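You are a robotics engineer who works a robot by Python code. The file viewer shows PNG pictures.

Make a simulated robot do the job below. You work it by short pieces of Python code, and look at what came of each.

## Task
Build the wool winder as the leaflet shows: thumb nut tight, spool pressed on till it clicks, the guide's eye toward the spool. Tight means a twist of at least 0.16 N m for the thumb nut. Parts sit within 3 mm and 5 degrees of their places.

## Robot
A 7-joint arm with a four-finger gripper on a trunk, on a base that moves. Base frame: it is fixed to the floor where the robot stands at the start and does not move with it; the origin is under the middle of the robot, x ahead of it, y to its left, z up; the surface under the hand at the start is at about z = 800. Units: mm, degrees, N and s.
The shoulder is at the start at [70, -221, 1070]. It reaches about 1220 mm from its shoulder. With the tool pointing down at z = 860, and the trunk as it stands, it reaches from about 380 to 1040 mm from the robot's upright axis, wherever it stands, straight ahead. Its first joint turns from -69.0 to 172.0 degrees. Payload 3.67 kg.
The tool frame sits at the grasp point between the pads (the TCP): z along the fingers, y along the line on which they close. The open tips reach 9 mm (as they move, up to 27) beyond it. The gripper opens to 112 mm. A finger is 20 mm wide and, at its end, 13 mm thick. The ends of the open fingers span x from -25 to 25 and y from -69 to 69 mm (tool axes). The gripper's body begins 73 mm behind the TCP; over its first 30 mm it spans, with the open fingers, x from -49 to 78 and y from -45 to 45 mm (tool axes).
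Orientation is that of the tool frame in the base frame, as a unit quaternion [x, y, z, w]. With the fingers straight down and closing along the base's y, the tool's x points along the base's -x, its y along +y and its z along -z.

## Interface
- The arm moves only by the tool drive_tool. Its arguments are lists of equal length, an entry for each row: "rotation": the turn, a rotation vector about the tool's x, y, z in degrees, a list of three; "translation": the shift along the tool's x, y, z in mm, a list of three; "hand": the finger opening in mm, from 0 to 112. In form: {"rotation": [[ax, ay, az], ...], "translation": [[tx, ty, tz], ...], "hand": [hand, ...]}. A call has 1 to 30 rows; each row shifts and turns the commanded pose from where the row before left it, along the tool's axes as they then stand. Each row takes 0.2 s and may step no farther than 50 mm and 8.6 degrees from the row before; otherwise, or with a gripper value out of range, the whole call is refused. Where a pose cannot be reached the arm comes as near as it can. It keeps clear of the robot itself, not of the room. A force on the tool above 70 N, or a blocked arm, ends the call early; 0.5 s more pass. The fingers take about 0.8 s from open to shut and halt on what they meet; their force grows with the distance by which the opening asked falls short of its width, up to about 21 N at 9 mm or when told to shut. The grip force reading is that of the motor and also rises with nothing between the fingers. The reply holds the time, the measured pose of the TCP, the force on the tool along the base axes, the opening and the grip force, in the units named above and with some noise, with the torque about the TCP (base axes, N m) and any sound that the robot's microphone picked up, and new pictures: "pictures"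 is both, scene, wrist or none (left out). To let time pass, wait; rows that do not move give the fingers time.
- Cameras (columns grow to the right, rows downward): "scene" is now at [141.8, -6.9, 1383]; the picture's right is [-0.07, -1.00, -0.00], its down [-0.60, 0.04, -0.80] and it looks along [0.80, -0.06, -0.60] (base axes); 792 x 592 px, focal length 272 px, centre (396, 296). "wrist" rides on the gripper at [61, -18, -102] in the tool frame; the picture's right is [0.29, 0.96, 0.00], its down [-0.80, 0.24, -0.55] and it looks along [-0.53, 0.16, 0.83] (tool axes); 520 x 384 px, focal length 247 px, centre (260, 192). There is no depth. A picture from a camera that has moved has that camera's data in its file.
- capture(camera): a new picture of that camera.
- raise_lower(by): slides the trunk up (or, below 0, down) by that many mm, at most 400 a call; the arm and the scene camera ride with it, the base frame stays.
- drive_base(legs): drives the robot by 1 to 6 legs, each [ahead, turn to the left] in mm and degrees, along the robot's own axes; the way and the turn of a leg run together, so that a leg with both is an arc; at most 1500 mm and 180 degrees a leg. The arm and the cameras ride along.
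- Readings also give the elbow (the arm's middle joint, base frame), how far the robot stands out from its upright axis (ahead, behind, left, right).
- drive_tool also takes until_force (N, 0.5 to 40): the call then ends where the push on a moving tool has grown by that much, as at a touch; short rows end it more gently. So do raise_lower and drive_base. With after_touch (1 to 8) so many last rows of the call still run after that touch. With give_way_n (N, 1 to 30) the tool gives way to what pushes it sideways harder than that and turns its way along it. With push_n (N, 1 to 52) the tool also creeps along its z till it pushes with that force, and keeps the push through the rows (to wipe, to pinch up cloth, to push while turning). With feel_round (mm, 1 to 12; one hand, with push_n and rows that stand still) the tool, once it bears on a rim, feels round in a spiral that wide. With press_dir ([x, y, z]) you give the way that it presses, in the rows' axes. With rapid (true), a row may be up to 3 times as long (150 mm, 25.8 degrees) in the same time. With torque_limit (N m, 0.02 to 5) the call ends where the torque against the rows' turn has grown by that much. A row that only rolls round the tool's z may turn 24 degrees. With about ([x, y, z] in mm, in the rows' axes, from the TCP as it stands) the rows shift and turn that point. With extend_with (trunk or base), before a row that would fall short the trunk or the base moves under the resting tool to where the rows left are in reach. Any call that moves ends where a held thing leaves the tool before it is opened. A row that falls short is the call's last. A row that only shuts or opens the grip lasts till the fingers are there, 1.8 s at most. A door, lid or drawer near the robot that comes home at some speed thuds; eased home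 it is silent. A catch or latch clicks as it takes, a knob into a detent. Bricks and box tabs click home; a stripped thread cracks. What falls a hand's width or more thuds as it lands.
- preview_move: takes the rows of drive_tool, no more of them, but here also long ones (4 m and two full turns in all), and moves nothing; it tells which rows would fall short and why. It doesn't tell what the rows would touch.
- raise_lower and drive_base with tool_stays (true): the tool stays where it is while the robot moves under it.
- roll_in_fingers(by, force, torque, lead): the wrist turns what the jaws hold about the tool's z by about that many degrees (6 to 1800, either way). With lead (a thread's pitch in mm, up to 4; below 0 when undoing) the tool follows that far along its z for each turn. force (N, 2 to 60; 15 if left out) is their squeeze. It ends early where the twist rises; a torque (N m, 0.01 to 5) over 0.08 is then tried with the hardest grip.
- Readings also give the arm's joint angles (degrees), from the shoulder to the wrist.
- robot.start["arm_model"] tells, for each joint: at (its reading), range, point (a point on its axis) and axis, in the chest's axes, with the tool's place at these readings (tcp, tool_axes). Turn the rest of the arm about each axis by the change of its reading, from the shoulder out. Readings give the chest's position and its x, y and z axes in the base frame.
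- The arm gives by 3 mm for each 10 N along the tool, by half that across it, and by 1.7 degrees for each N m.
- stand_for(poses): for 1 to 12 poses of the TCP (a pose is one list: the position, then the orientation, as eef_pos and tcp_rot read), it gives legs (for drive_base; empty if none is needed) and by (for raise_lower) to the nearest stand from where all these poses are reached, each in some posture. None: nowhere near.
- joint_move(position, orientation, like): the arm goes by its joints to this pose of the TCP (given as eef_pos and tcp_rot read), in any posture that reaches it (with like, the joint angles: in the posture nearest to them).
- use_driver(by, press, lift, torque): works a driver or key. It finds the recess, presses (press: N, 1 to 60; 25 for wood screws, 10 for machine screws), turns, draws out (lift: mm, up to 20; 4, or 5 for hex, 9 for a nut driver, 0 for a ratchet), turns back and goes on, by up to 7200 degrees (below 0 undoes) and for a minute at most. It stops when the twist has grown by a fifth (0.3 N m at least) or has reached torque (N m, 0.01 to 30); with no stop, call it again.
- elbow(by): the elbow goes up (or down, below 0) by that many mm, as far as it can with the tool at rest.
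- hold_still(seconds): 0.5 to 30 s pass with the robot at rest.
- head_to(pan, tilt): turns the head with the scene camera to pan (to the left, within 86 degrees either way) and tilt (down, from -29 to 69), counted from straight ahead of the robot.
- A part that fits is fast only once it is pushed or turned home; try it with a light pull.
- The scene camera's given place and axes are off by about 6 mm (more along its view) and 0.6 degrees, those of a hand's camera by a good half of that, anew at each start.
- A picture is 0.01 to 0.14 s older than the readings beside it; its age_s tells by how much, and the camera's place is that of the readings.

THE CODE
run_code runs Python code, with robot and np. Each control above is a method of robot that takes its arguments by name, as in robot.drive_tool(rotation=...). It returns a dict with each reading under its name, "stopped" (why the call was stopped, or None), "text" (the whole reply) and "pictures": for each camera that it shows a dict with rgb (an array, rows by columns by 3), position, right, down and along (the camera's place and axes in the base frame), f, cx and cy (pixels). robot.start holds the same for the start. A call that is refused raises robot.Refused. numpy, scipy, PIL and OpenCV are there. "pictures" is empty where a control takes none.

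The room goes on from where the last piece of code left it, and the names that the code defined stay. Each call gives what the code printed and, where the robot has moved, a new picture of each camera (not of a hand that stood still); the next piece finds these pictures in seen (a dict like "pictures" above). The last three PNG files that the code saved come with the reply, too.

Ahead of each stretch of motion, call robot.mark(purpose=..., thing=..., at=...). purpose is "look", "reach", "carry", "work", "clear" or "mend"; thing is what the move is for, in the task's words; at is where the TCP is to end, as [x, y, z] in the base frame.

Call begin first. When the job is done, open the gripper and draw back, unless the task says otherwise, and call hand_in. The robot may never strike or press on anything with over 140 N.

Request:
begin()

```text
The code runs in /workdir/runs/start0.
time: 0.0
eef_pos: [632.8, 56.9, 1091.7]
tcp_rot: [-0.001, 1.0, 0.0, 0.001]
contact_force: [0.3, -0.6, -0.7]
wrist_torque: [-0.02, -0.01, -0.01]
grip_width: 111.7
finger_force: 0.2
joint angles: [159.2, -2.4, 30.7, 104.1, -10.1, -57.1, 35.2]
elbow: [282.1, -180.9, 1541.9]
trunk travel left (down, up): [-518.0, 322.0]
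robot x, y, heading: [1.9, -2.9, 0.1]
stands out: [701.0, 280.0, 300.0, 300.0]
chest position: [0.2, -0.6, 1069.7]
chest axes: [[1.0, 0.0, -0.0001], [0.0, 1.0, 0.0002], [0.0001, -0.0002, 1.0]]
head pan, tilt: [-4.2, 36.7]
at 0 s; pictures: scene, wrist
```

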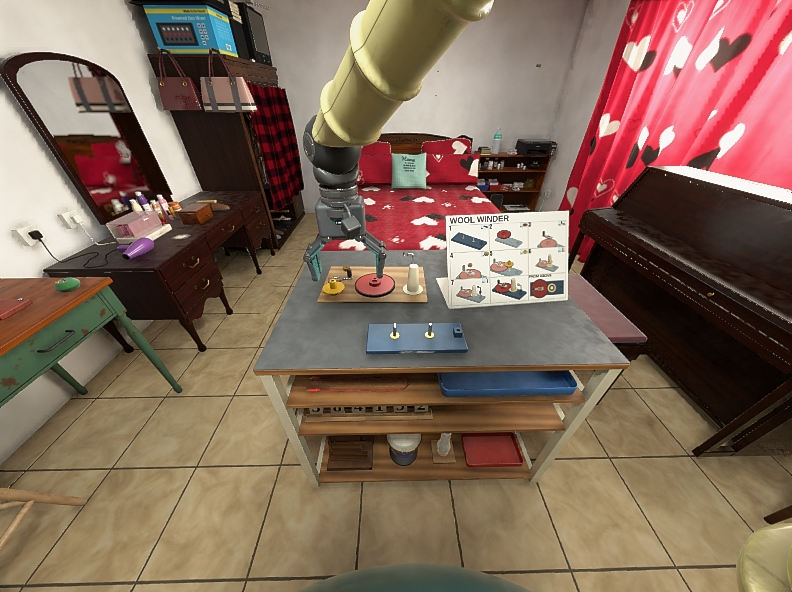

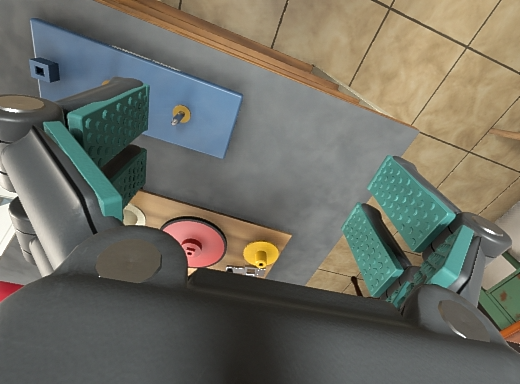

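```python
from PIL import Image
import cv2
print(robot.start.keys())
print(robot.start['arm_model'])
p=robot.start['pictures']
for k,v in p.items(): print(k,{a:b for a,b in v.items() if a!='rgb'})
def crop(pic,box,s,name):
    im=Image.fromarray(pic['rgb'] if isinstance(pic,dict) else pic).crop(box)
    im=im.resize((int(im.width*s),int(im.height*s)),Image.BICUBIC); im.save(name)
crop(p['scene'],(435,200,580,320),8,'a.png')
crop(p['scene'],(305,235,480,365),7,'b.png')
crop(p['wrist'],(0,0,320,300),3.5,'c.png')
```

```text
dict_keys(['stopped', 'text', 'time', 'eef_pos', 'tcp_rot', 'contact_force', 'wrist_torque', 'grip_width', 'finger_force', 'joint angles', 'elbow', 'trunk travel left (down, up)', 'robot x, y, heading', 'stands out', 'chest position', 'chest axes', 'head pan, tilt', 'pictures', 'arm_model'])
{'at': [159.15, -2.43, 30.67, 104.06, -10.12, -57.06, 35.18], 'range': [[-66.0, 170.0], [-23.0, 147.0], [-147.0, 147.0], [2.0, 144.0], [-164.0, 164.0], [-115.0, 115.0], [-172.0, 172.0]], 'point': [[69.8, -136.0, 0.1], [69.8, -221.3, 0.1], [125.3, -214.7, 145.8], [283.8, -180.5, 473.7], [408.8, -100.2, 420.5], [632.7, 57.8, 243.1], [632.7, 57.8, 188.1]], 'axis': [[0.0, -1.0, 0.0002], [0.9346, -0.0001, -0.3557], [0.3554, 0.0426, 0.9337], [-0.4897, 0.8594, 0.1472], [0.686, 0.4839, -0.5434], [0.5766, -0.817, 0.0003], [0.0005, -0.0001, -1.0]], 'slides': [False, False, False, False, False, False, False], 'tcp': [632.8, 57.8, 21.6], 'tool_axes': [[-1.0, -0.0005, -0.0005], [-0.0005, 1.0, -0.0001], [0.0005, -0.0001, -1.0]]}
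scene {'position': array([ 141.8,   -6.9, 1383. ]), 'right': array([-7.280e-02, -9.973e-01, -1.000e-04]), 'down': array([-0.5956,  0.0436, -0.8021]), 'along': array([ 0.8   , -0.0583, -0.5972]), 'f': 271.6, 'cx': 396.0, 'cy': 296.0, 'age_s': 0.101}
wrist {'position': array([ 571.8,   39.3, 1193.2]), 'right': array([-2.872e-01,  9.578e-01,  8.000e-04]), 'down': array([0.797 , 0.2385, 0.5549]), 'along': array([ 0.5314,  0.16  , -0.8319]), 'f': 246.9, 'cx': 260.0, 'cy': 192.0, 'age_s': 0.116}
at 0 s; pictures: a.png, b.png, c.png
```

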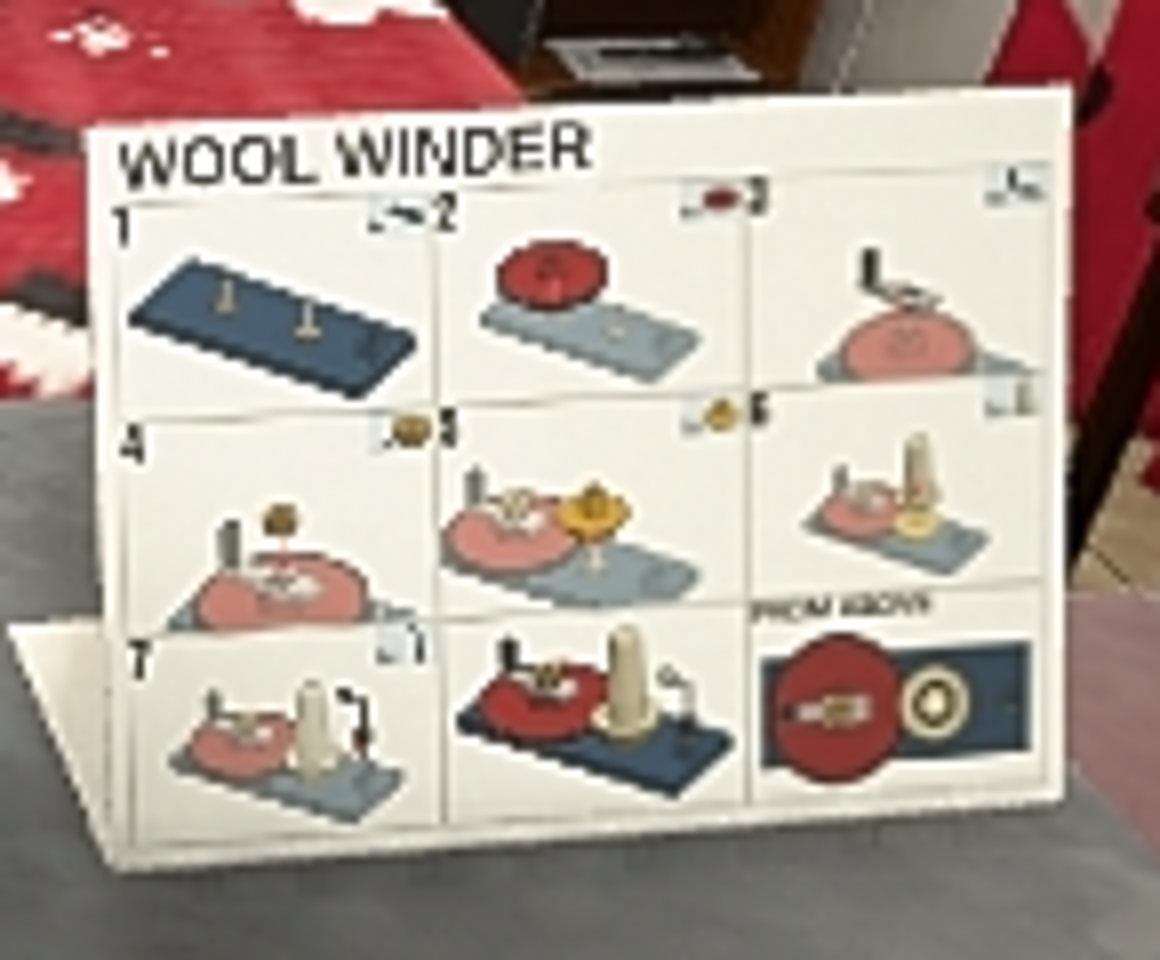

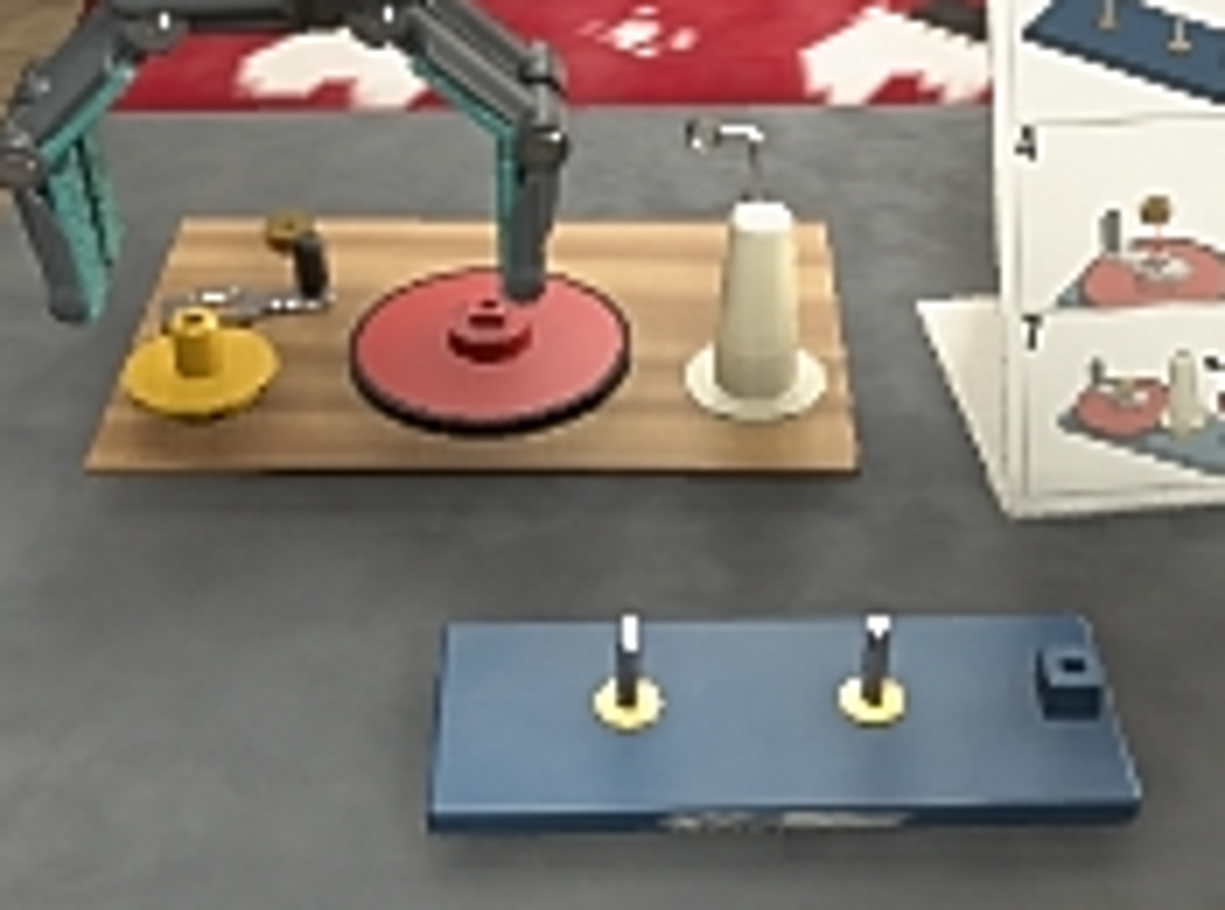

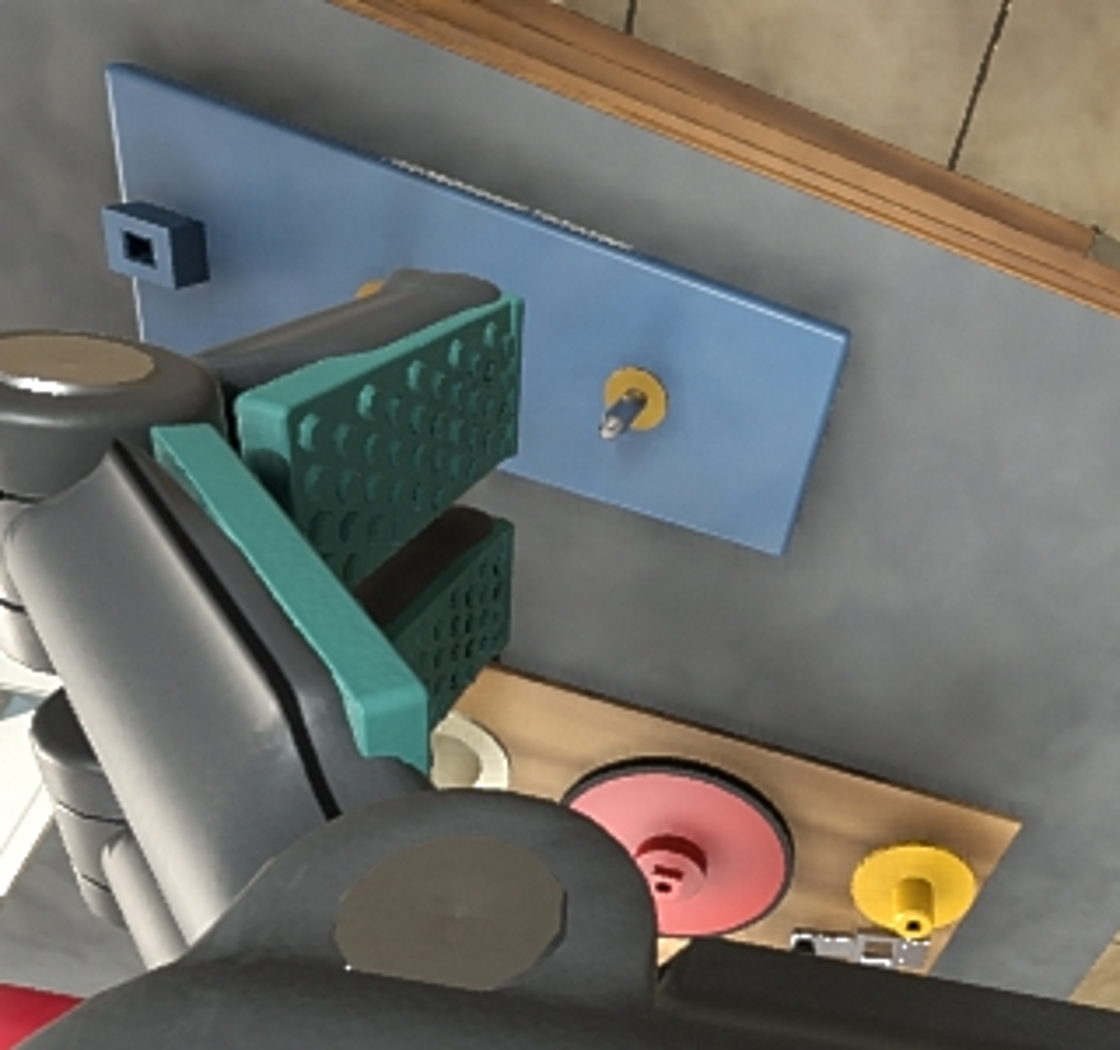

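```python
from scipy.spatial.transform import Rotation as R
def ray(pic,u,v):
    d=np.array(pic['along'])+np.array(pic['right'])*(u-pic['cx'])/pic['f']+np.array(pic['down'])*(v-pic['cy'])/pic['f']
    return np.array(pic['position'],float),d/np.linalg.norm(d)
def onz(pic,u,v,z):
    o,d=ray(pic,u,v); return o+d*(z-o[2])/d[2]
def proj(pic,P):
    q=np.array(P,float)-pic['position']; 
    zz=q@np.array(pic['along'])
    return np.stack([pic['cx']+pic['f']*(q@np.array(pic['right']))/zz, pic['cy']+pic['f']*(q@np.array(pic['down']))/zz],-1)
def tri(obs):
    A=np.zeros((3,3));b=np.zeros(3)
    for pic,u,v in obs:
        o,d=ray(pic,u,v);M=np.eye(3)-np.outer(d,d);A+=M;b+=M@o
    P=np.linalg.solve(A,b)
    return P,[np.round(proj(pic,P)-[u,v],1) for pic,u,v in obs]
def avgcap(cam,n=6):
    ps=[robot.capture(camera=cam)['pictures'][cam] for i in range(n)]
    q=dict(ps[-1]); q['rgb']=np.clip(np.mean([x['rgb'].astype(float) for x in ps],0),0,255).round().astype(np.uint8)
    for k in ['position','right','down','along']: q[k]=np.mean([x[k] for x in ps],0)
    return q
S0=avgcap('scene',8); W0=avgcap('wrist',6)
r=robot.capture(camera='scene'); print(r['text'])
np.set_printoptions(precision=1,suppress=True)
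sb=lambda x,y:(305+x/7,235+y/7)
wb=lambda x,y:(x/3.5,y/3.5)
for n,a,b in [('washer1',(628,704),(636,399)),('pin1top',(630,620),(609,430)),('socket',(1072,665),(139,249)),('yeltop',(195,318),(913,926)),('redtop',(490,305),(663,886)),('basecornerFL',(430,808),(850,333)),('basecornerBL',(446,622),(783,555)),('basecornerFR',(1140,800),(107,68)),('boardFL',(86,468),(1021,824)),('crank knob top',(308,240),(803,948))]:
    print(n,tri([(S0,*sb(*a)),(W0,*wb(*b))]))
crop(S0,(435,200,580,320),8,'a.png')
crop(S0,(315,245,435,310),10,'b.png')
```

```text
taken
washer1 (array([712.3, -44.2, 811.8]), [array([-0.2,  0.1]), array([-0.4,  0. ])])
pin1top (array([709.9, -43.6, 860.8]), [array([-0.7,  0.3]), array([-1.5,  0.1])])
socket (array([ 703.3, -229. ,  829.5]), [array([-0.2,  0.2]), array([-0.8,  0.2])])
yeltop (array([961.5, 158.1, 852.2]), [array([-0.1, -0. ]), array([-0.1, -0.1])])
redtop (array([996.2,  10. , 830.1]), [array([-0.2,  0.1]), array([-0.4,  0.1])])
basecornerFL (array([658. ,  38.3, 814.7]), [array([-0.4,  0.1]), array([-0.7, -0.1])])
basecornerBL (array([766.8,  32.9, 813.7]), [array([-0.3,  0.1]), array([-0.6, -0. ])])
basecornerFR (array([ 648.6, -245.9,  806.2]), [array([-0.2,  0.2]), array([-0.7,  0.1])])
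boardFL (array([916.4, 215.4, 794.3]), [array([-0.1, -0. ]), array([-0.2, -0.1])])
crank knob top (array([898.8,  87.4, 932.6]), [array([ 0.4, -0. ]), array([0.8, 0.2])])
at 0 s; pictures: a.png, b.png
```

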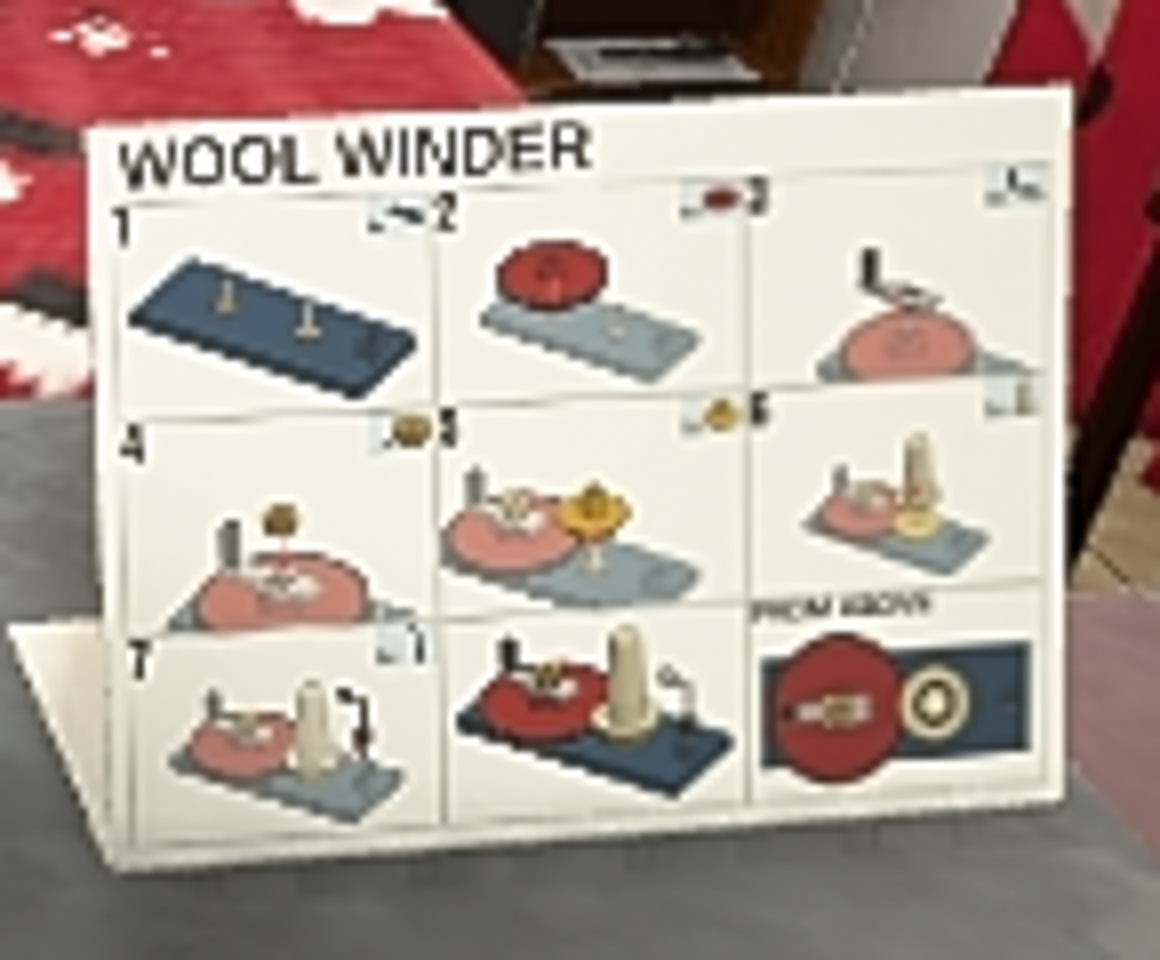

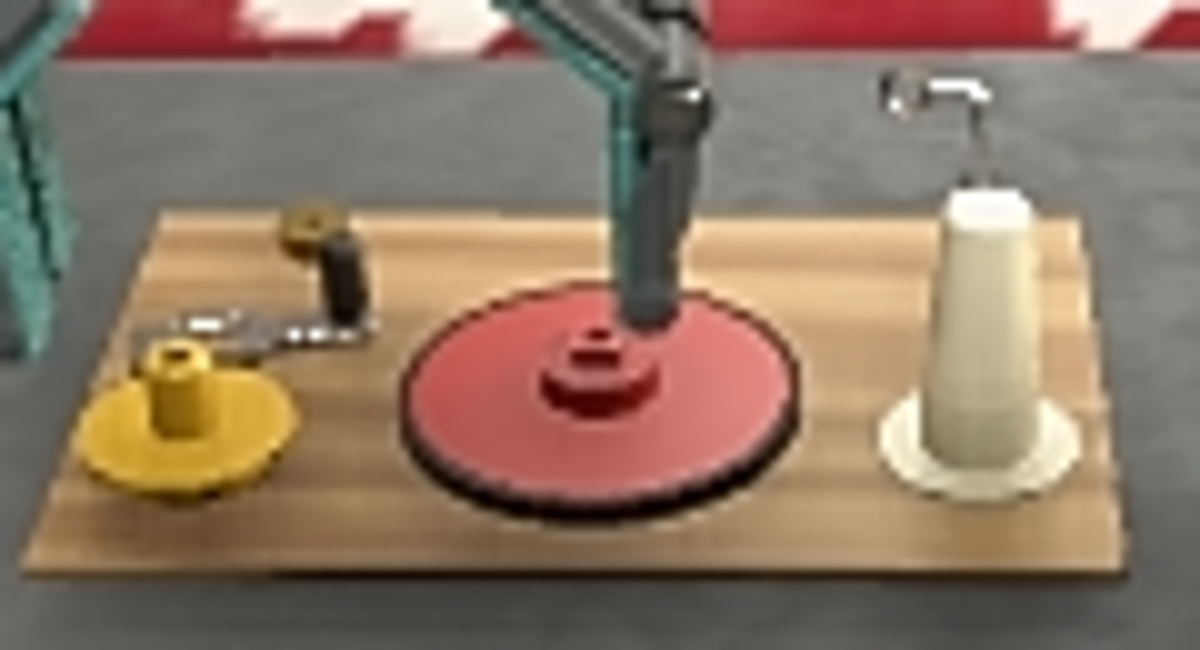

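```python
sc=lambda x,y:(315+x/10,245+y/10)
for n,uv,z in [('edgeL',(254,370),800),('edgeR',(629,362),800),('back',(440,251),800),('nut',sc(314,222),815),('crankknobfoot',sc(348,322),808),('crankknobtop',sc(340,240),850),('crankhole',sc(210,335),810),('spoolfoot',sc(980,440),805),('spooltop',sc(990,207),905),('eye',sc(903,93),890),('boardBR',sc(1078,215),803),('boardBL',sc(162,213),803),('boardFR',sc(1126,572),803),('boardFL',sc(22,572),803),('legL',(316,485),0),('legR',(531,482),0),('leafletL',(449,308),800),('leafletR',(567,300),800),('leaf back',(436,278),800)]:
    print(n,onz(S0,*uv,z))
q=[0,1,0,0]
print(robot.stand_for(poses=[[1130,140,815]+q,[1130,-100,860]+q,[700,-230,900]+q,[710,-44,850]+q,[1130,-100,980]+q]))
```

```text
edgeL [624.8 332.6 800. ]
edgeR [ 578.1 -671.6  800. ]
back [1255.4 -292.   800. ]
nut [1113.9  125.3  815. ]
crankknobfoot [1047.9  108.1  808. ]
crankknobtop [1039.8  106.4  850. ]
crankhole [1039.3  160.3  810. ]
spoolfoot [ 954.7 -129.1  805. ]
spooltop [ 953.  -128.6  905. ]
eye [1066.3 -110.   890. ]
boardBR [1116.8 -190.5  803. ]
boardBL [1146.5  192.2  803. ]
boardFR [ 874.8 -170.2  803. ]
boardFL [902.8 211.8 803. ]
legL [629.  311.3   0. ]
legR [ 571.1 -639.1   -0. ]
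leafletL [ 841.7 -238.2  800. ]
leafletR [ 855.3 -663.1  800. ]
leaf back [1029.9 -229.9  800. ]
{'stopped': None, 'text': 'legs: [[0.0, 45.0], [318.2, 0.0], [0.0, -30.0]]\nby: 100.0', 'legs': [[0.0, 45.0], [318.2, 0.0], [0.0, -30.0]], 'by': 100.0, 'pictures': {}}
at 0 s; pictures: scene, wrist
```

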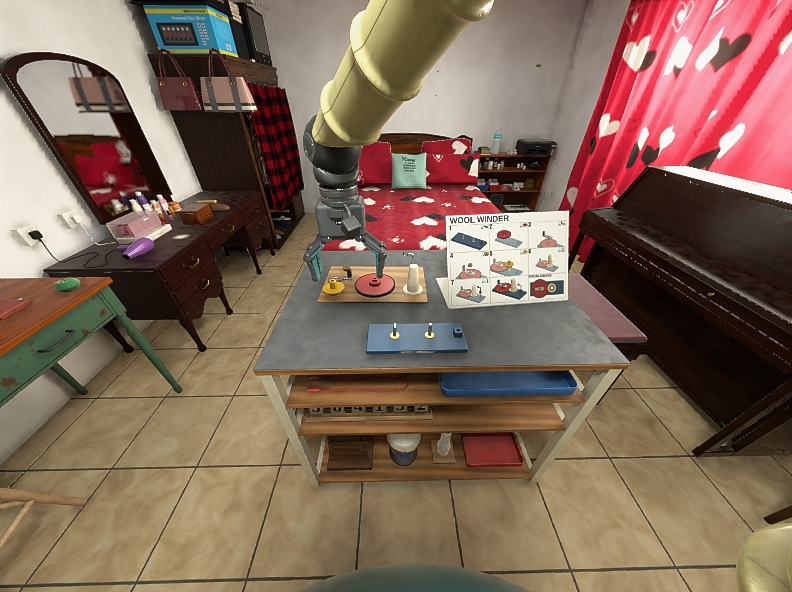

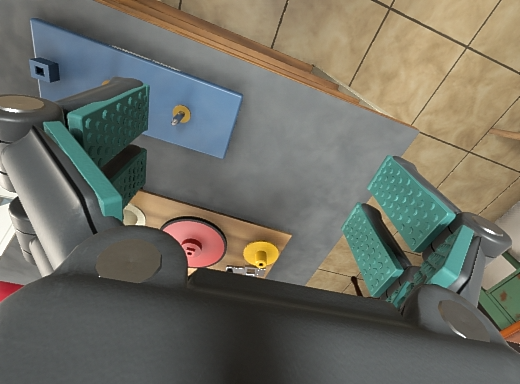

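```python
robot.mark(purpose="reach",thing="red drive wheel",at=[843,57,1092])
r=robot.drive_base(legs=[[210,0]])
print(r['text'])
S1=avgcap('scene',6); W1=avgcap('wrist',6)
crop(W1,(0,0,400,300),3,'c.png')
crop(S1,(270,240,640,470),3.5,'a.png')
print({a:b for a,b in W1.items() if a!='rgb'})
print(robot.capture(camera='wrist').keys())
```

```text
time: 2.1
eef_pos: [837.5, 57.2, 1091.5]
tcp_rot: [-0.001, 1.0, 0.0, 0.001]
contact_force: [0.5, 0.5, -0.1]
wrist_torque: [0.01, -0.03, 0.03]
grip_width: 111.7
finger_force: 0.1
joint angles: [159.2, -2.4, 30.7, 104.1, -10.1, -57.1, 35.2]
elbow: [486.8, -181.8, 1543.8]
trunk travel left (down, up): [-518.0, 322.0]
robot x, y, heading: [207.6, 3.7, 0.1]
stands out: [701.0, 280.0, 300.0, 300.0]
chest position: [205.2, -0.5, 1069.8]
chest axes: [[1.0, 0.0, 0.0002], [0.0, 1.0, 0.0002], [-0.0002, -0.0002, 1.0]]
head pan, tilt: [-4.2, 36.7]
{'position': array([ 775.8,   39.9, 1193.2]), 'right': array([-0.3,  1. ,  0. ]), 'down': array([0.8, 0.2, 0.6]), 'along': array([ 0.5,  0.2, -0.8]), 'f': 246.9, 'cx': 260.0, 'cy': 192.0, 'age_s': 0.13}
dict_keys(['stopped', 'text', 'taken', 'pictures'])
at 2 s; pictures: scene, wrist, c.png, a.png
```

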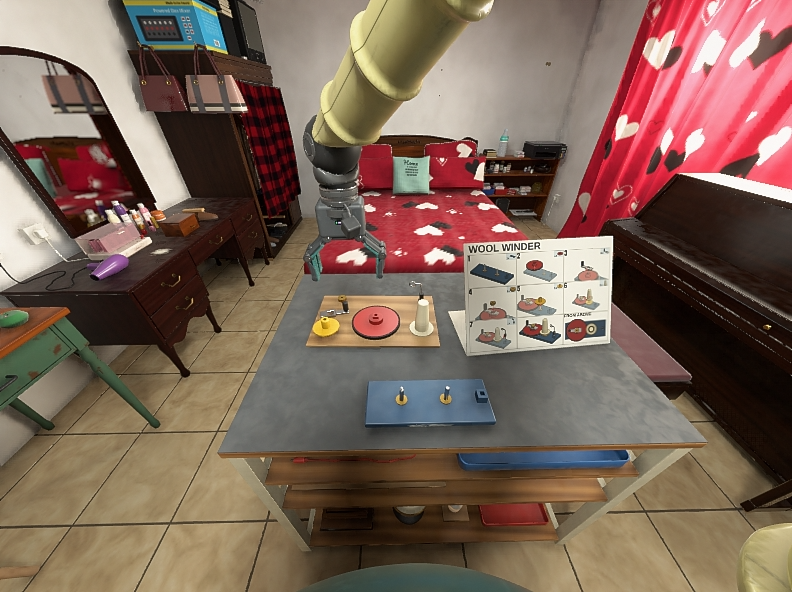

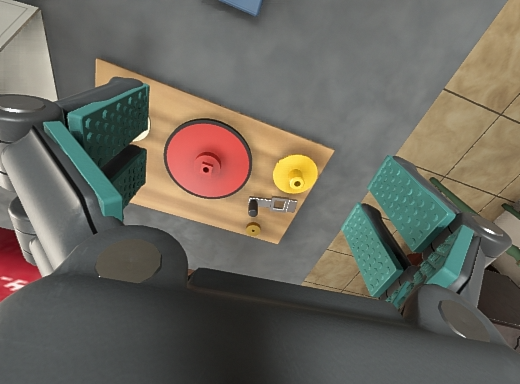

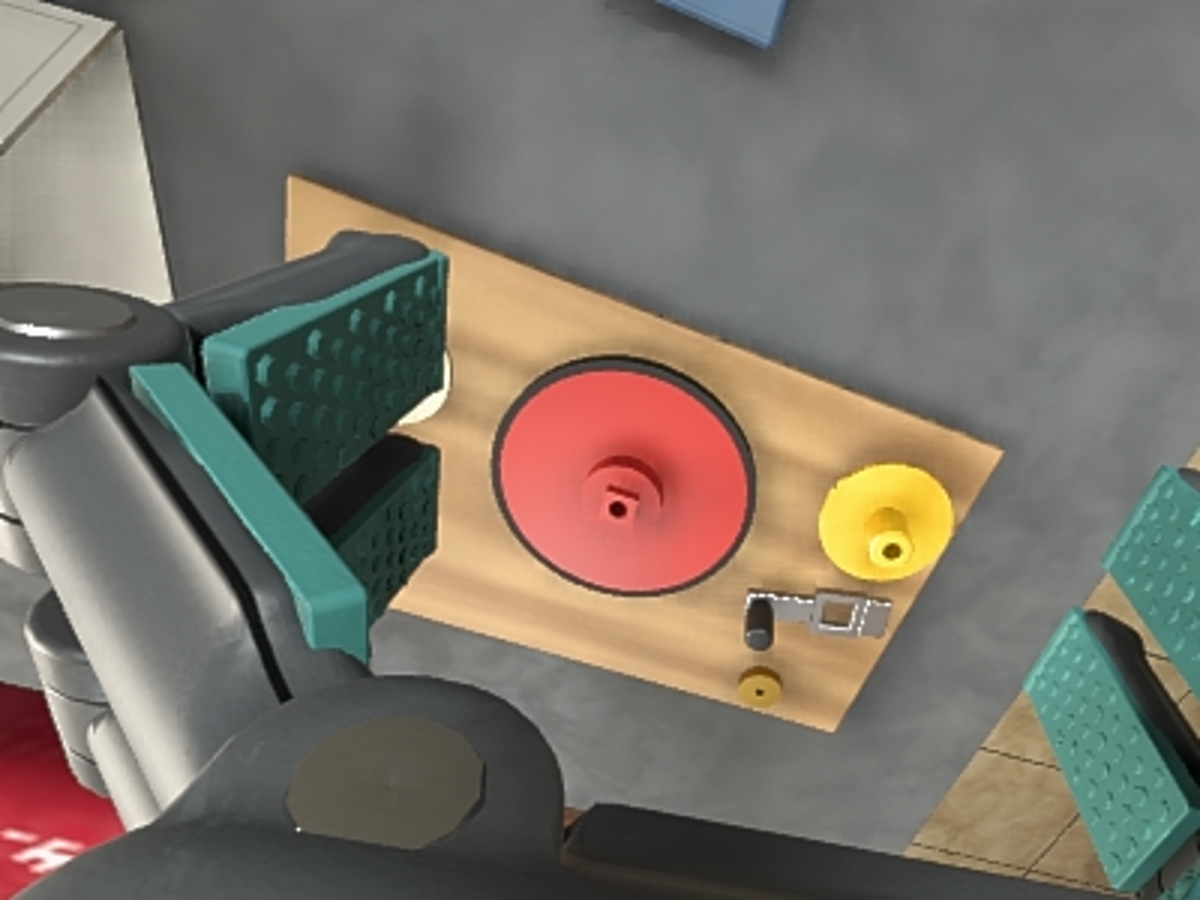

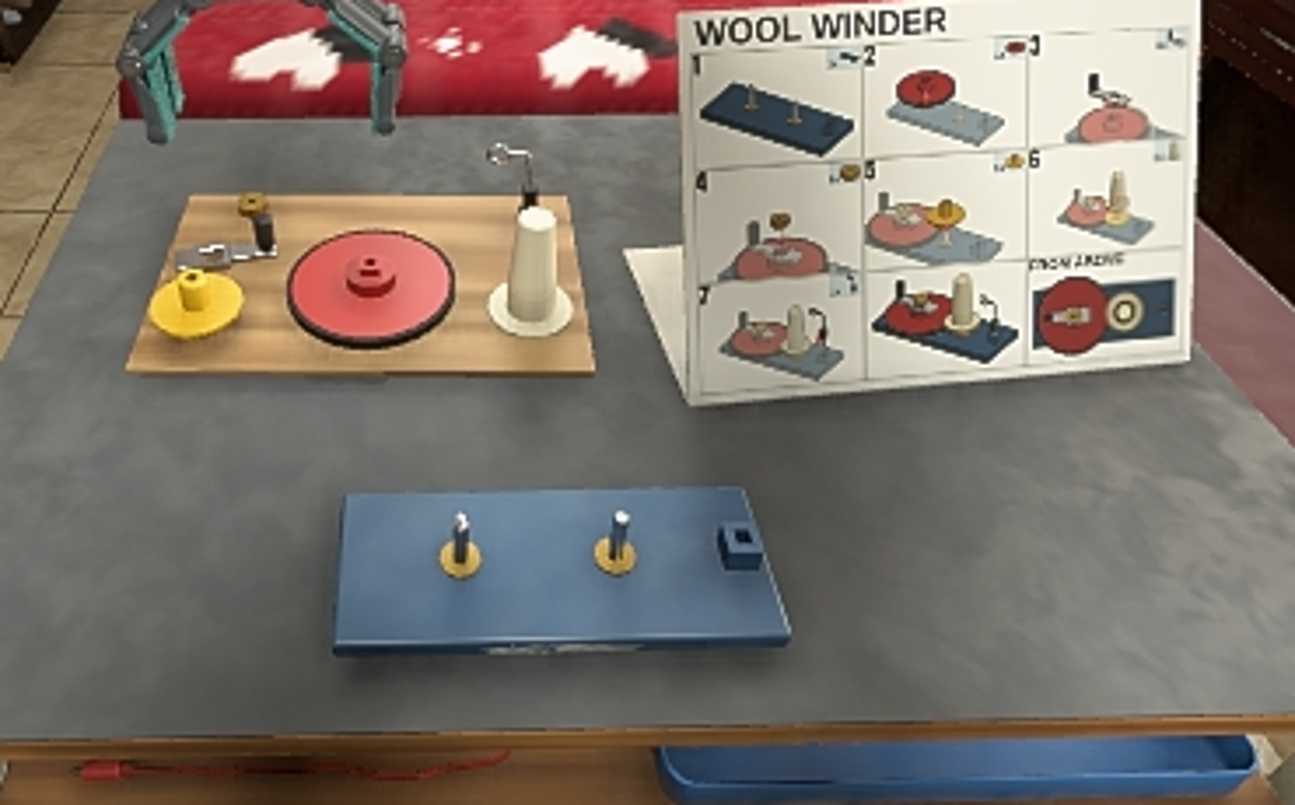

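```python
from PIL import ImageDraw
def zoom(pic,box,s,name,pts=None,lines=None,grid=10,gamma=1.0):
    # pixel coords are continuous: pixel i spans [i,i+1]
    a=pic['rgb']
    if gamma!=1.0: a=(255*(a/255.)**gamma).astype(np.uint8)
    im=Image.fromarray(a).crop(box)
    im=im.resize((int(im.width*s),int(im.height*s)),Image.BICUBIC)
    d=ImageDraw.Draw(im)
    if grid:
        for x in range((box[0]//grid+1)*grid,box[2],grid):
            d.line([((x-box[0])*s,0),((x-box[0])*s,8)],fill=(0,255,255)); d.text(((x-box[0])*s+2,8),str(x),fill=(0,255,255))
        for y in range((box[1]//grid+1)*grid,box[3],grid):
            d.line([(0,(y-box[1])*s),(8,(y-box[1])*s)],fill=(0,255,255)); d.text((10,(y-box[1])*s-5),str(y),fill=(0,255,255))
    for L in (lines or []):
        uv=(proj(pic,np.array(L))-box[:2])*s
        d.line([tuple(x) for x in uv],fill=(0,255,0),width=1)
    for P in (pts if pts is not None else []):
        P=np.array(P)
        u,v=((proj(pic,P) if len(P)==3 else P)-box[:2])*s
        d.ellipse([u-2,v-2,u+2,v+2],outline=(255,0,255))
    im.save(name); return im
zoom(S1,(458,230,620,362),8,'a.png',grid=0)
zoom(W1,(150,105,340,250),7,'b.png')
zoom(S1,(300,272,450,352),9,'c.png')
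```

```text
at 2 s; pictures: a.png, b.png, c.png
```

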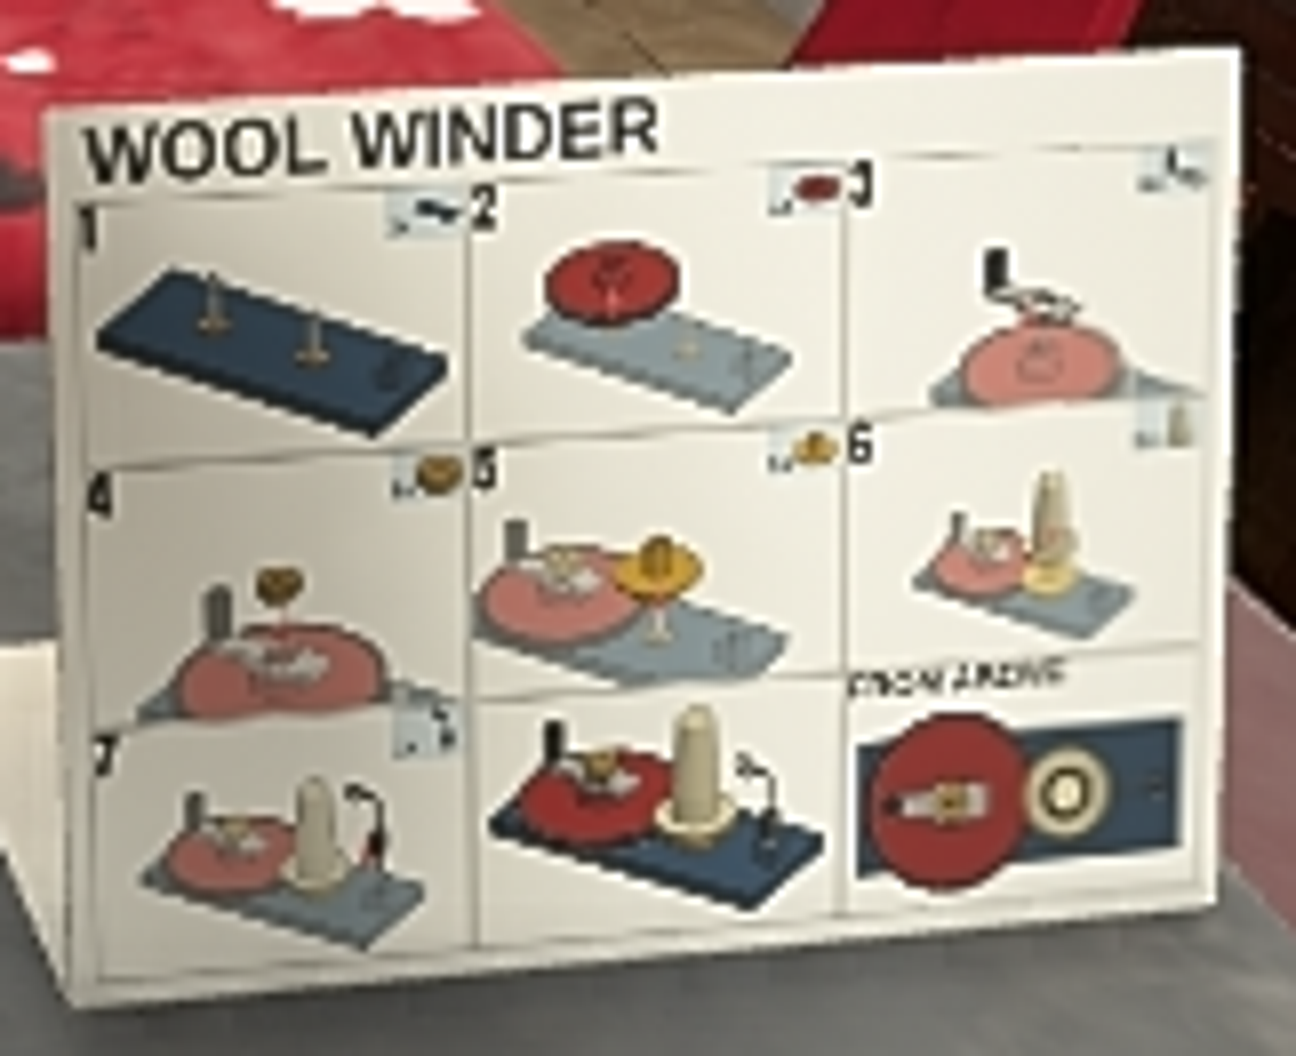

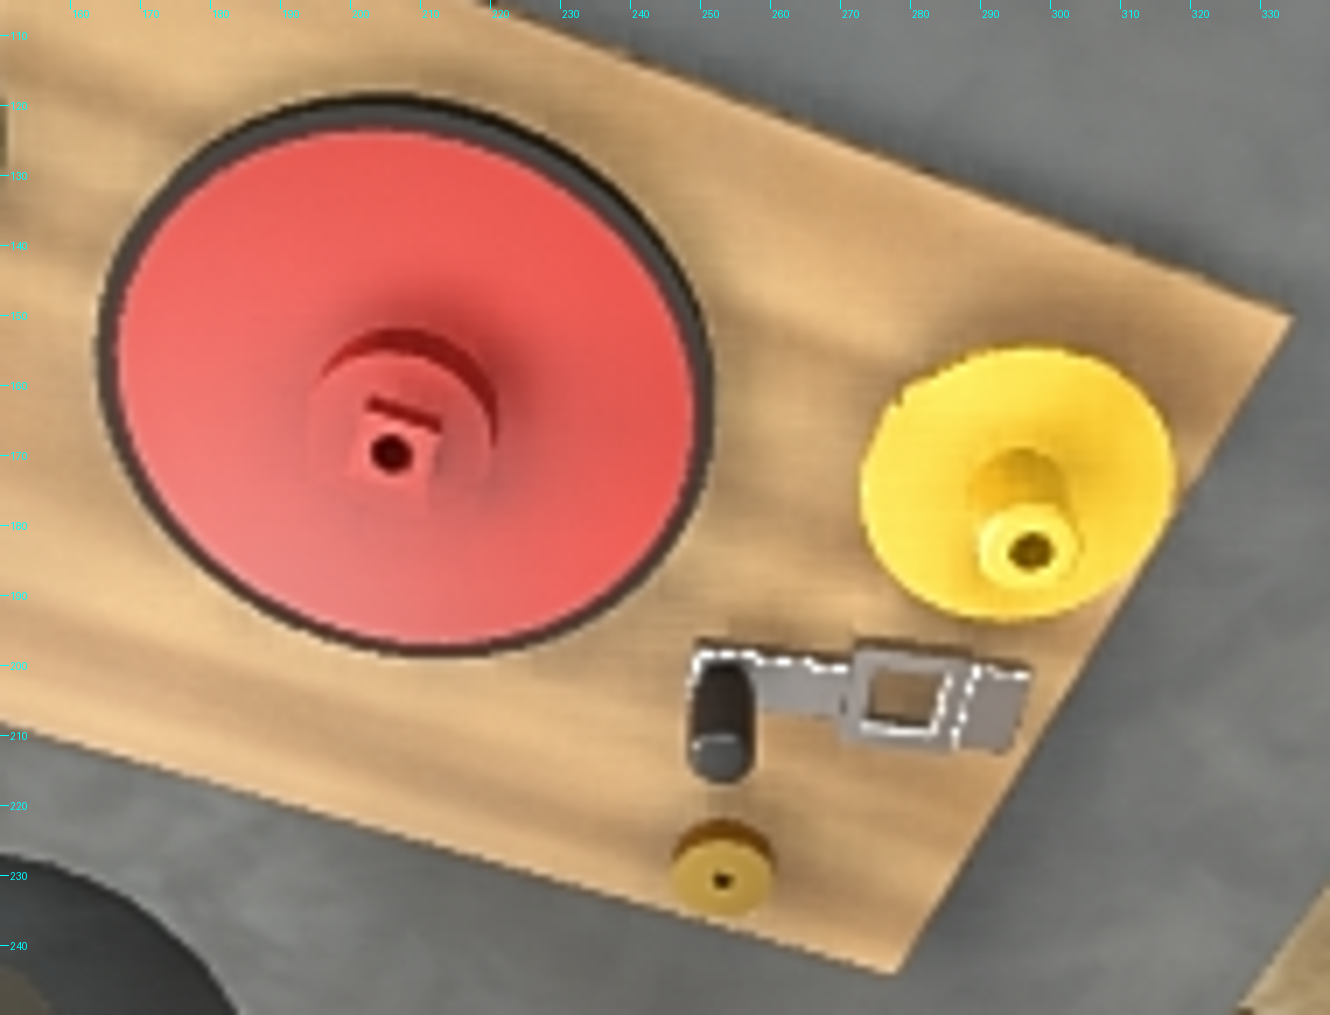

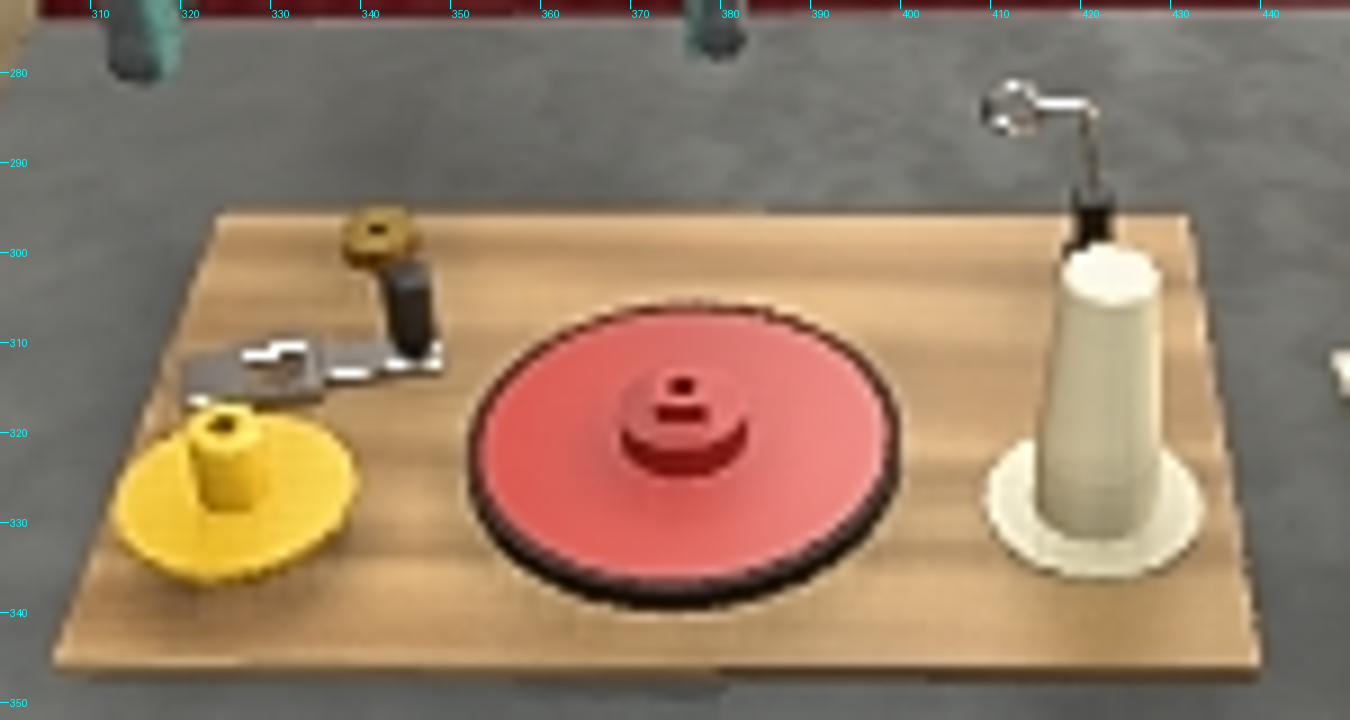

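```python
zoom(W0,(20,10,250,170),6,'a.png')
zoom(W0,(130,180,300,290),8,'b.png')
zoom(S1,(355,370,505,435),9,'c.png')
```

```text
at 2 s; pictures: a.png, b.png, c.png
```

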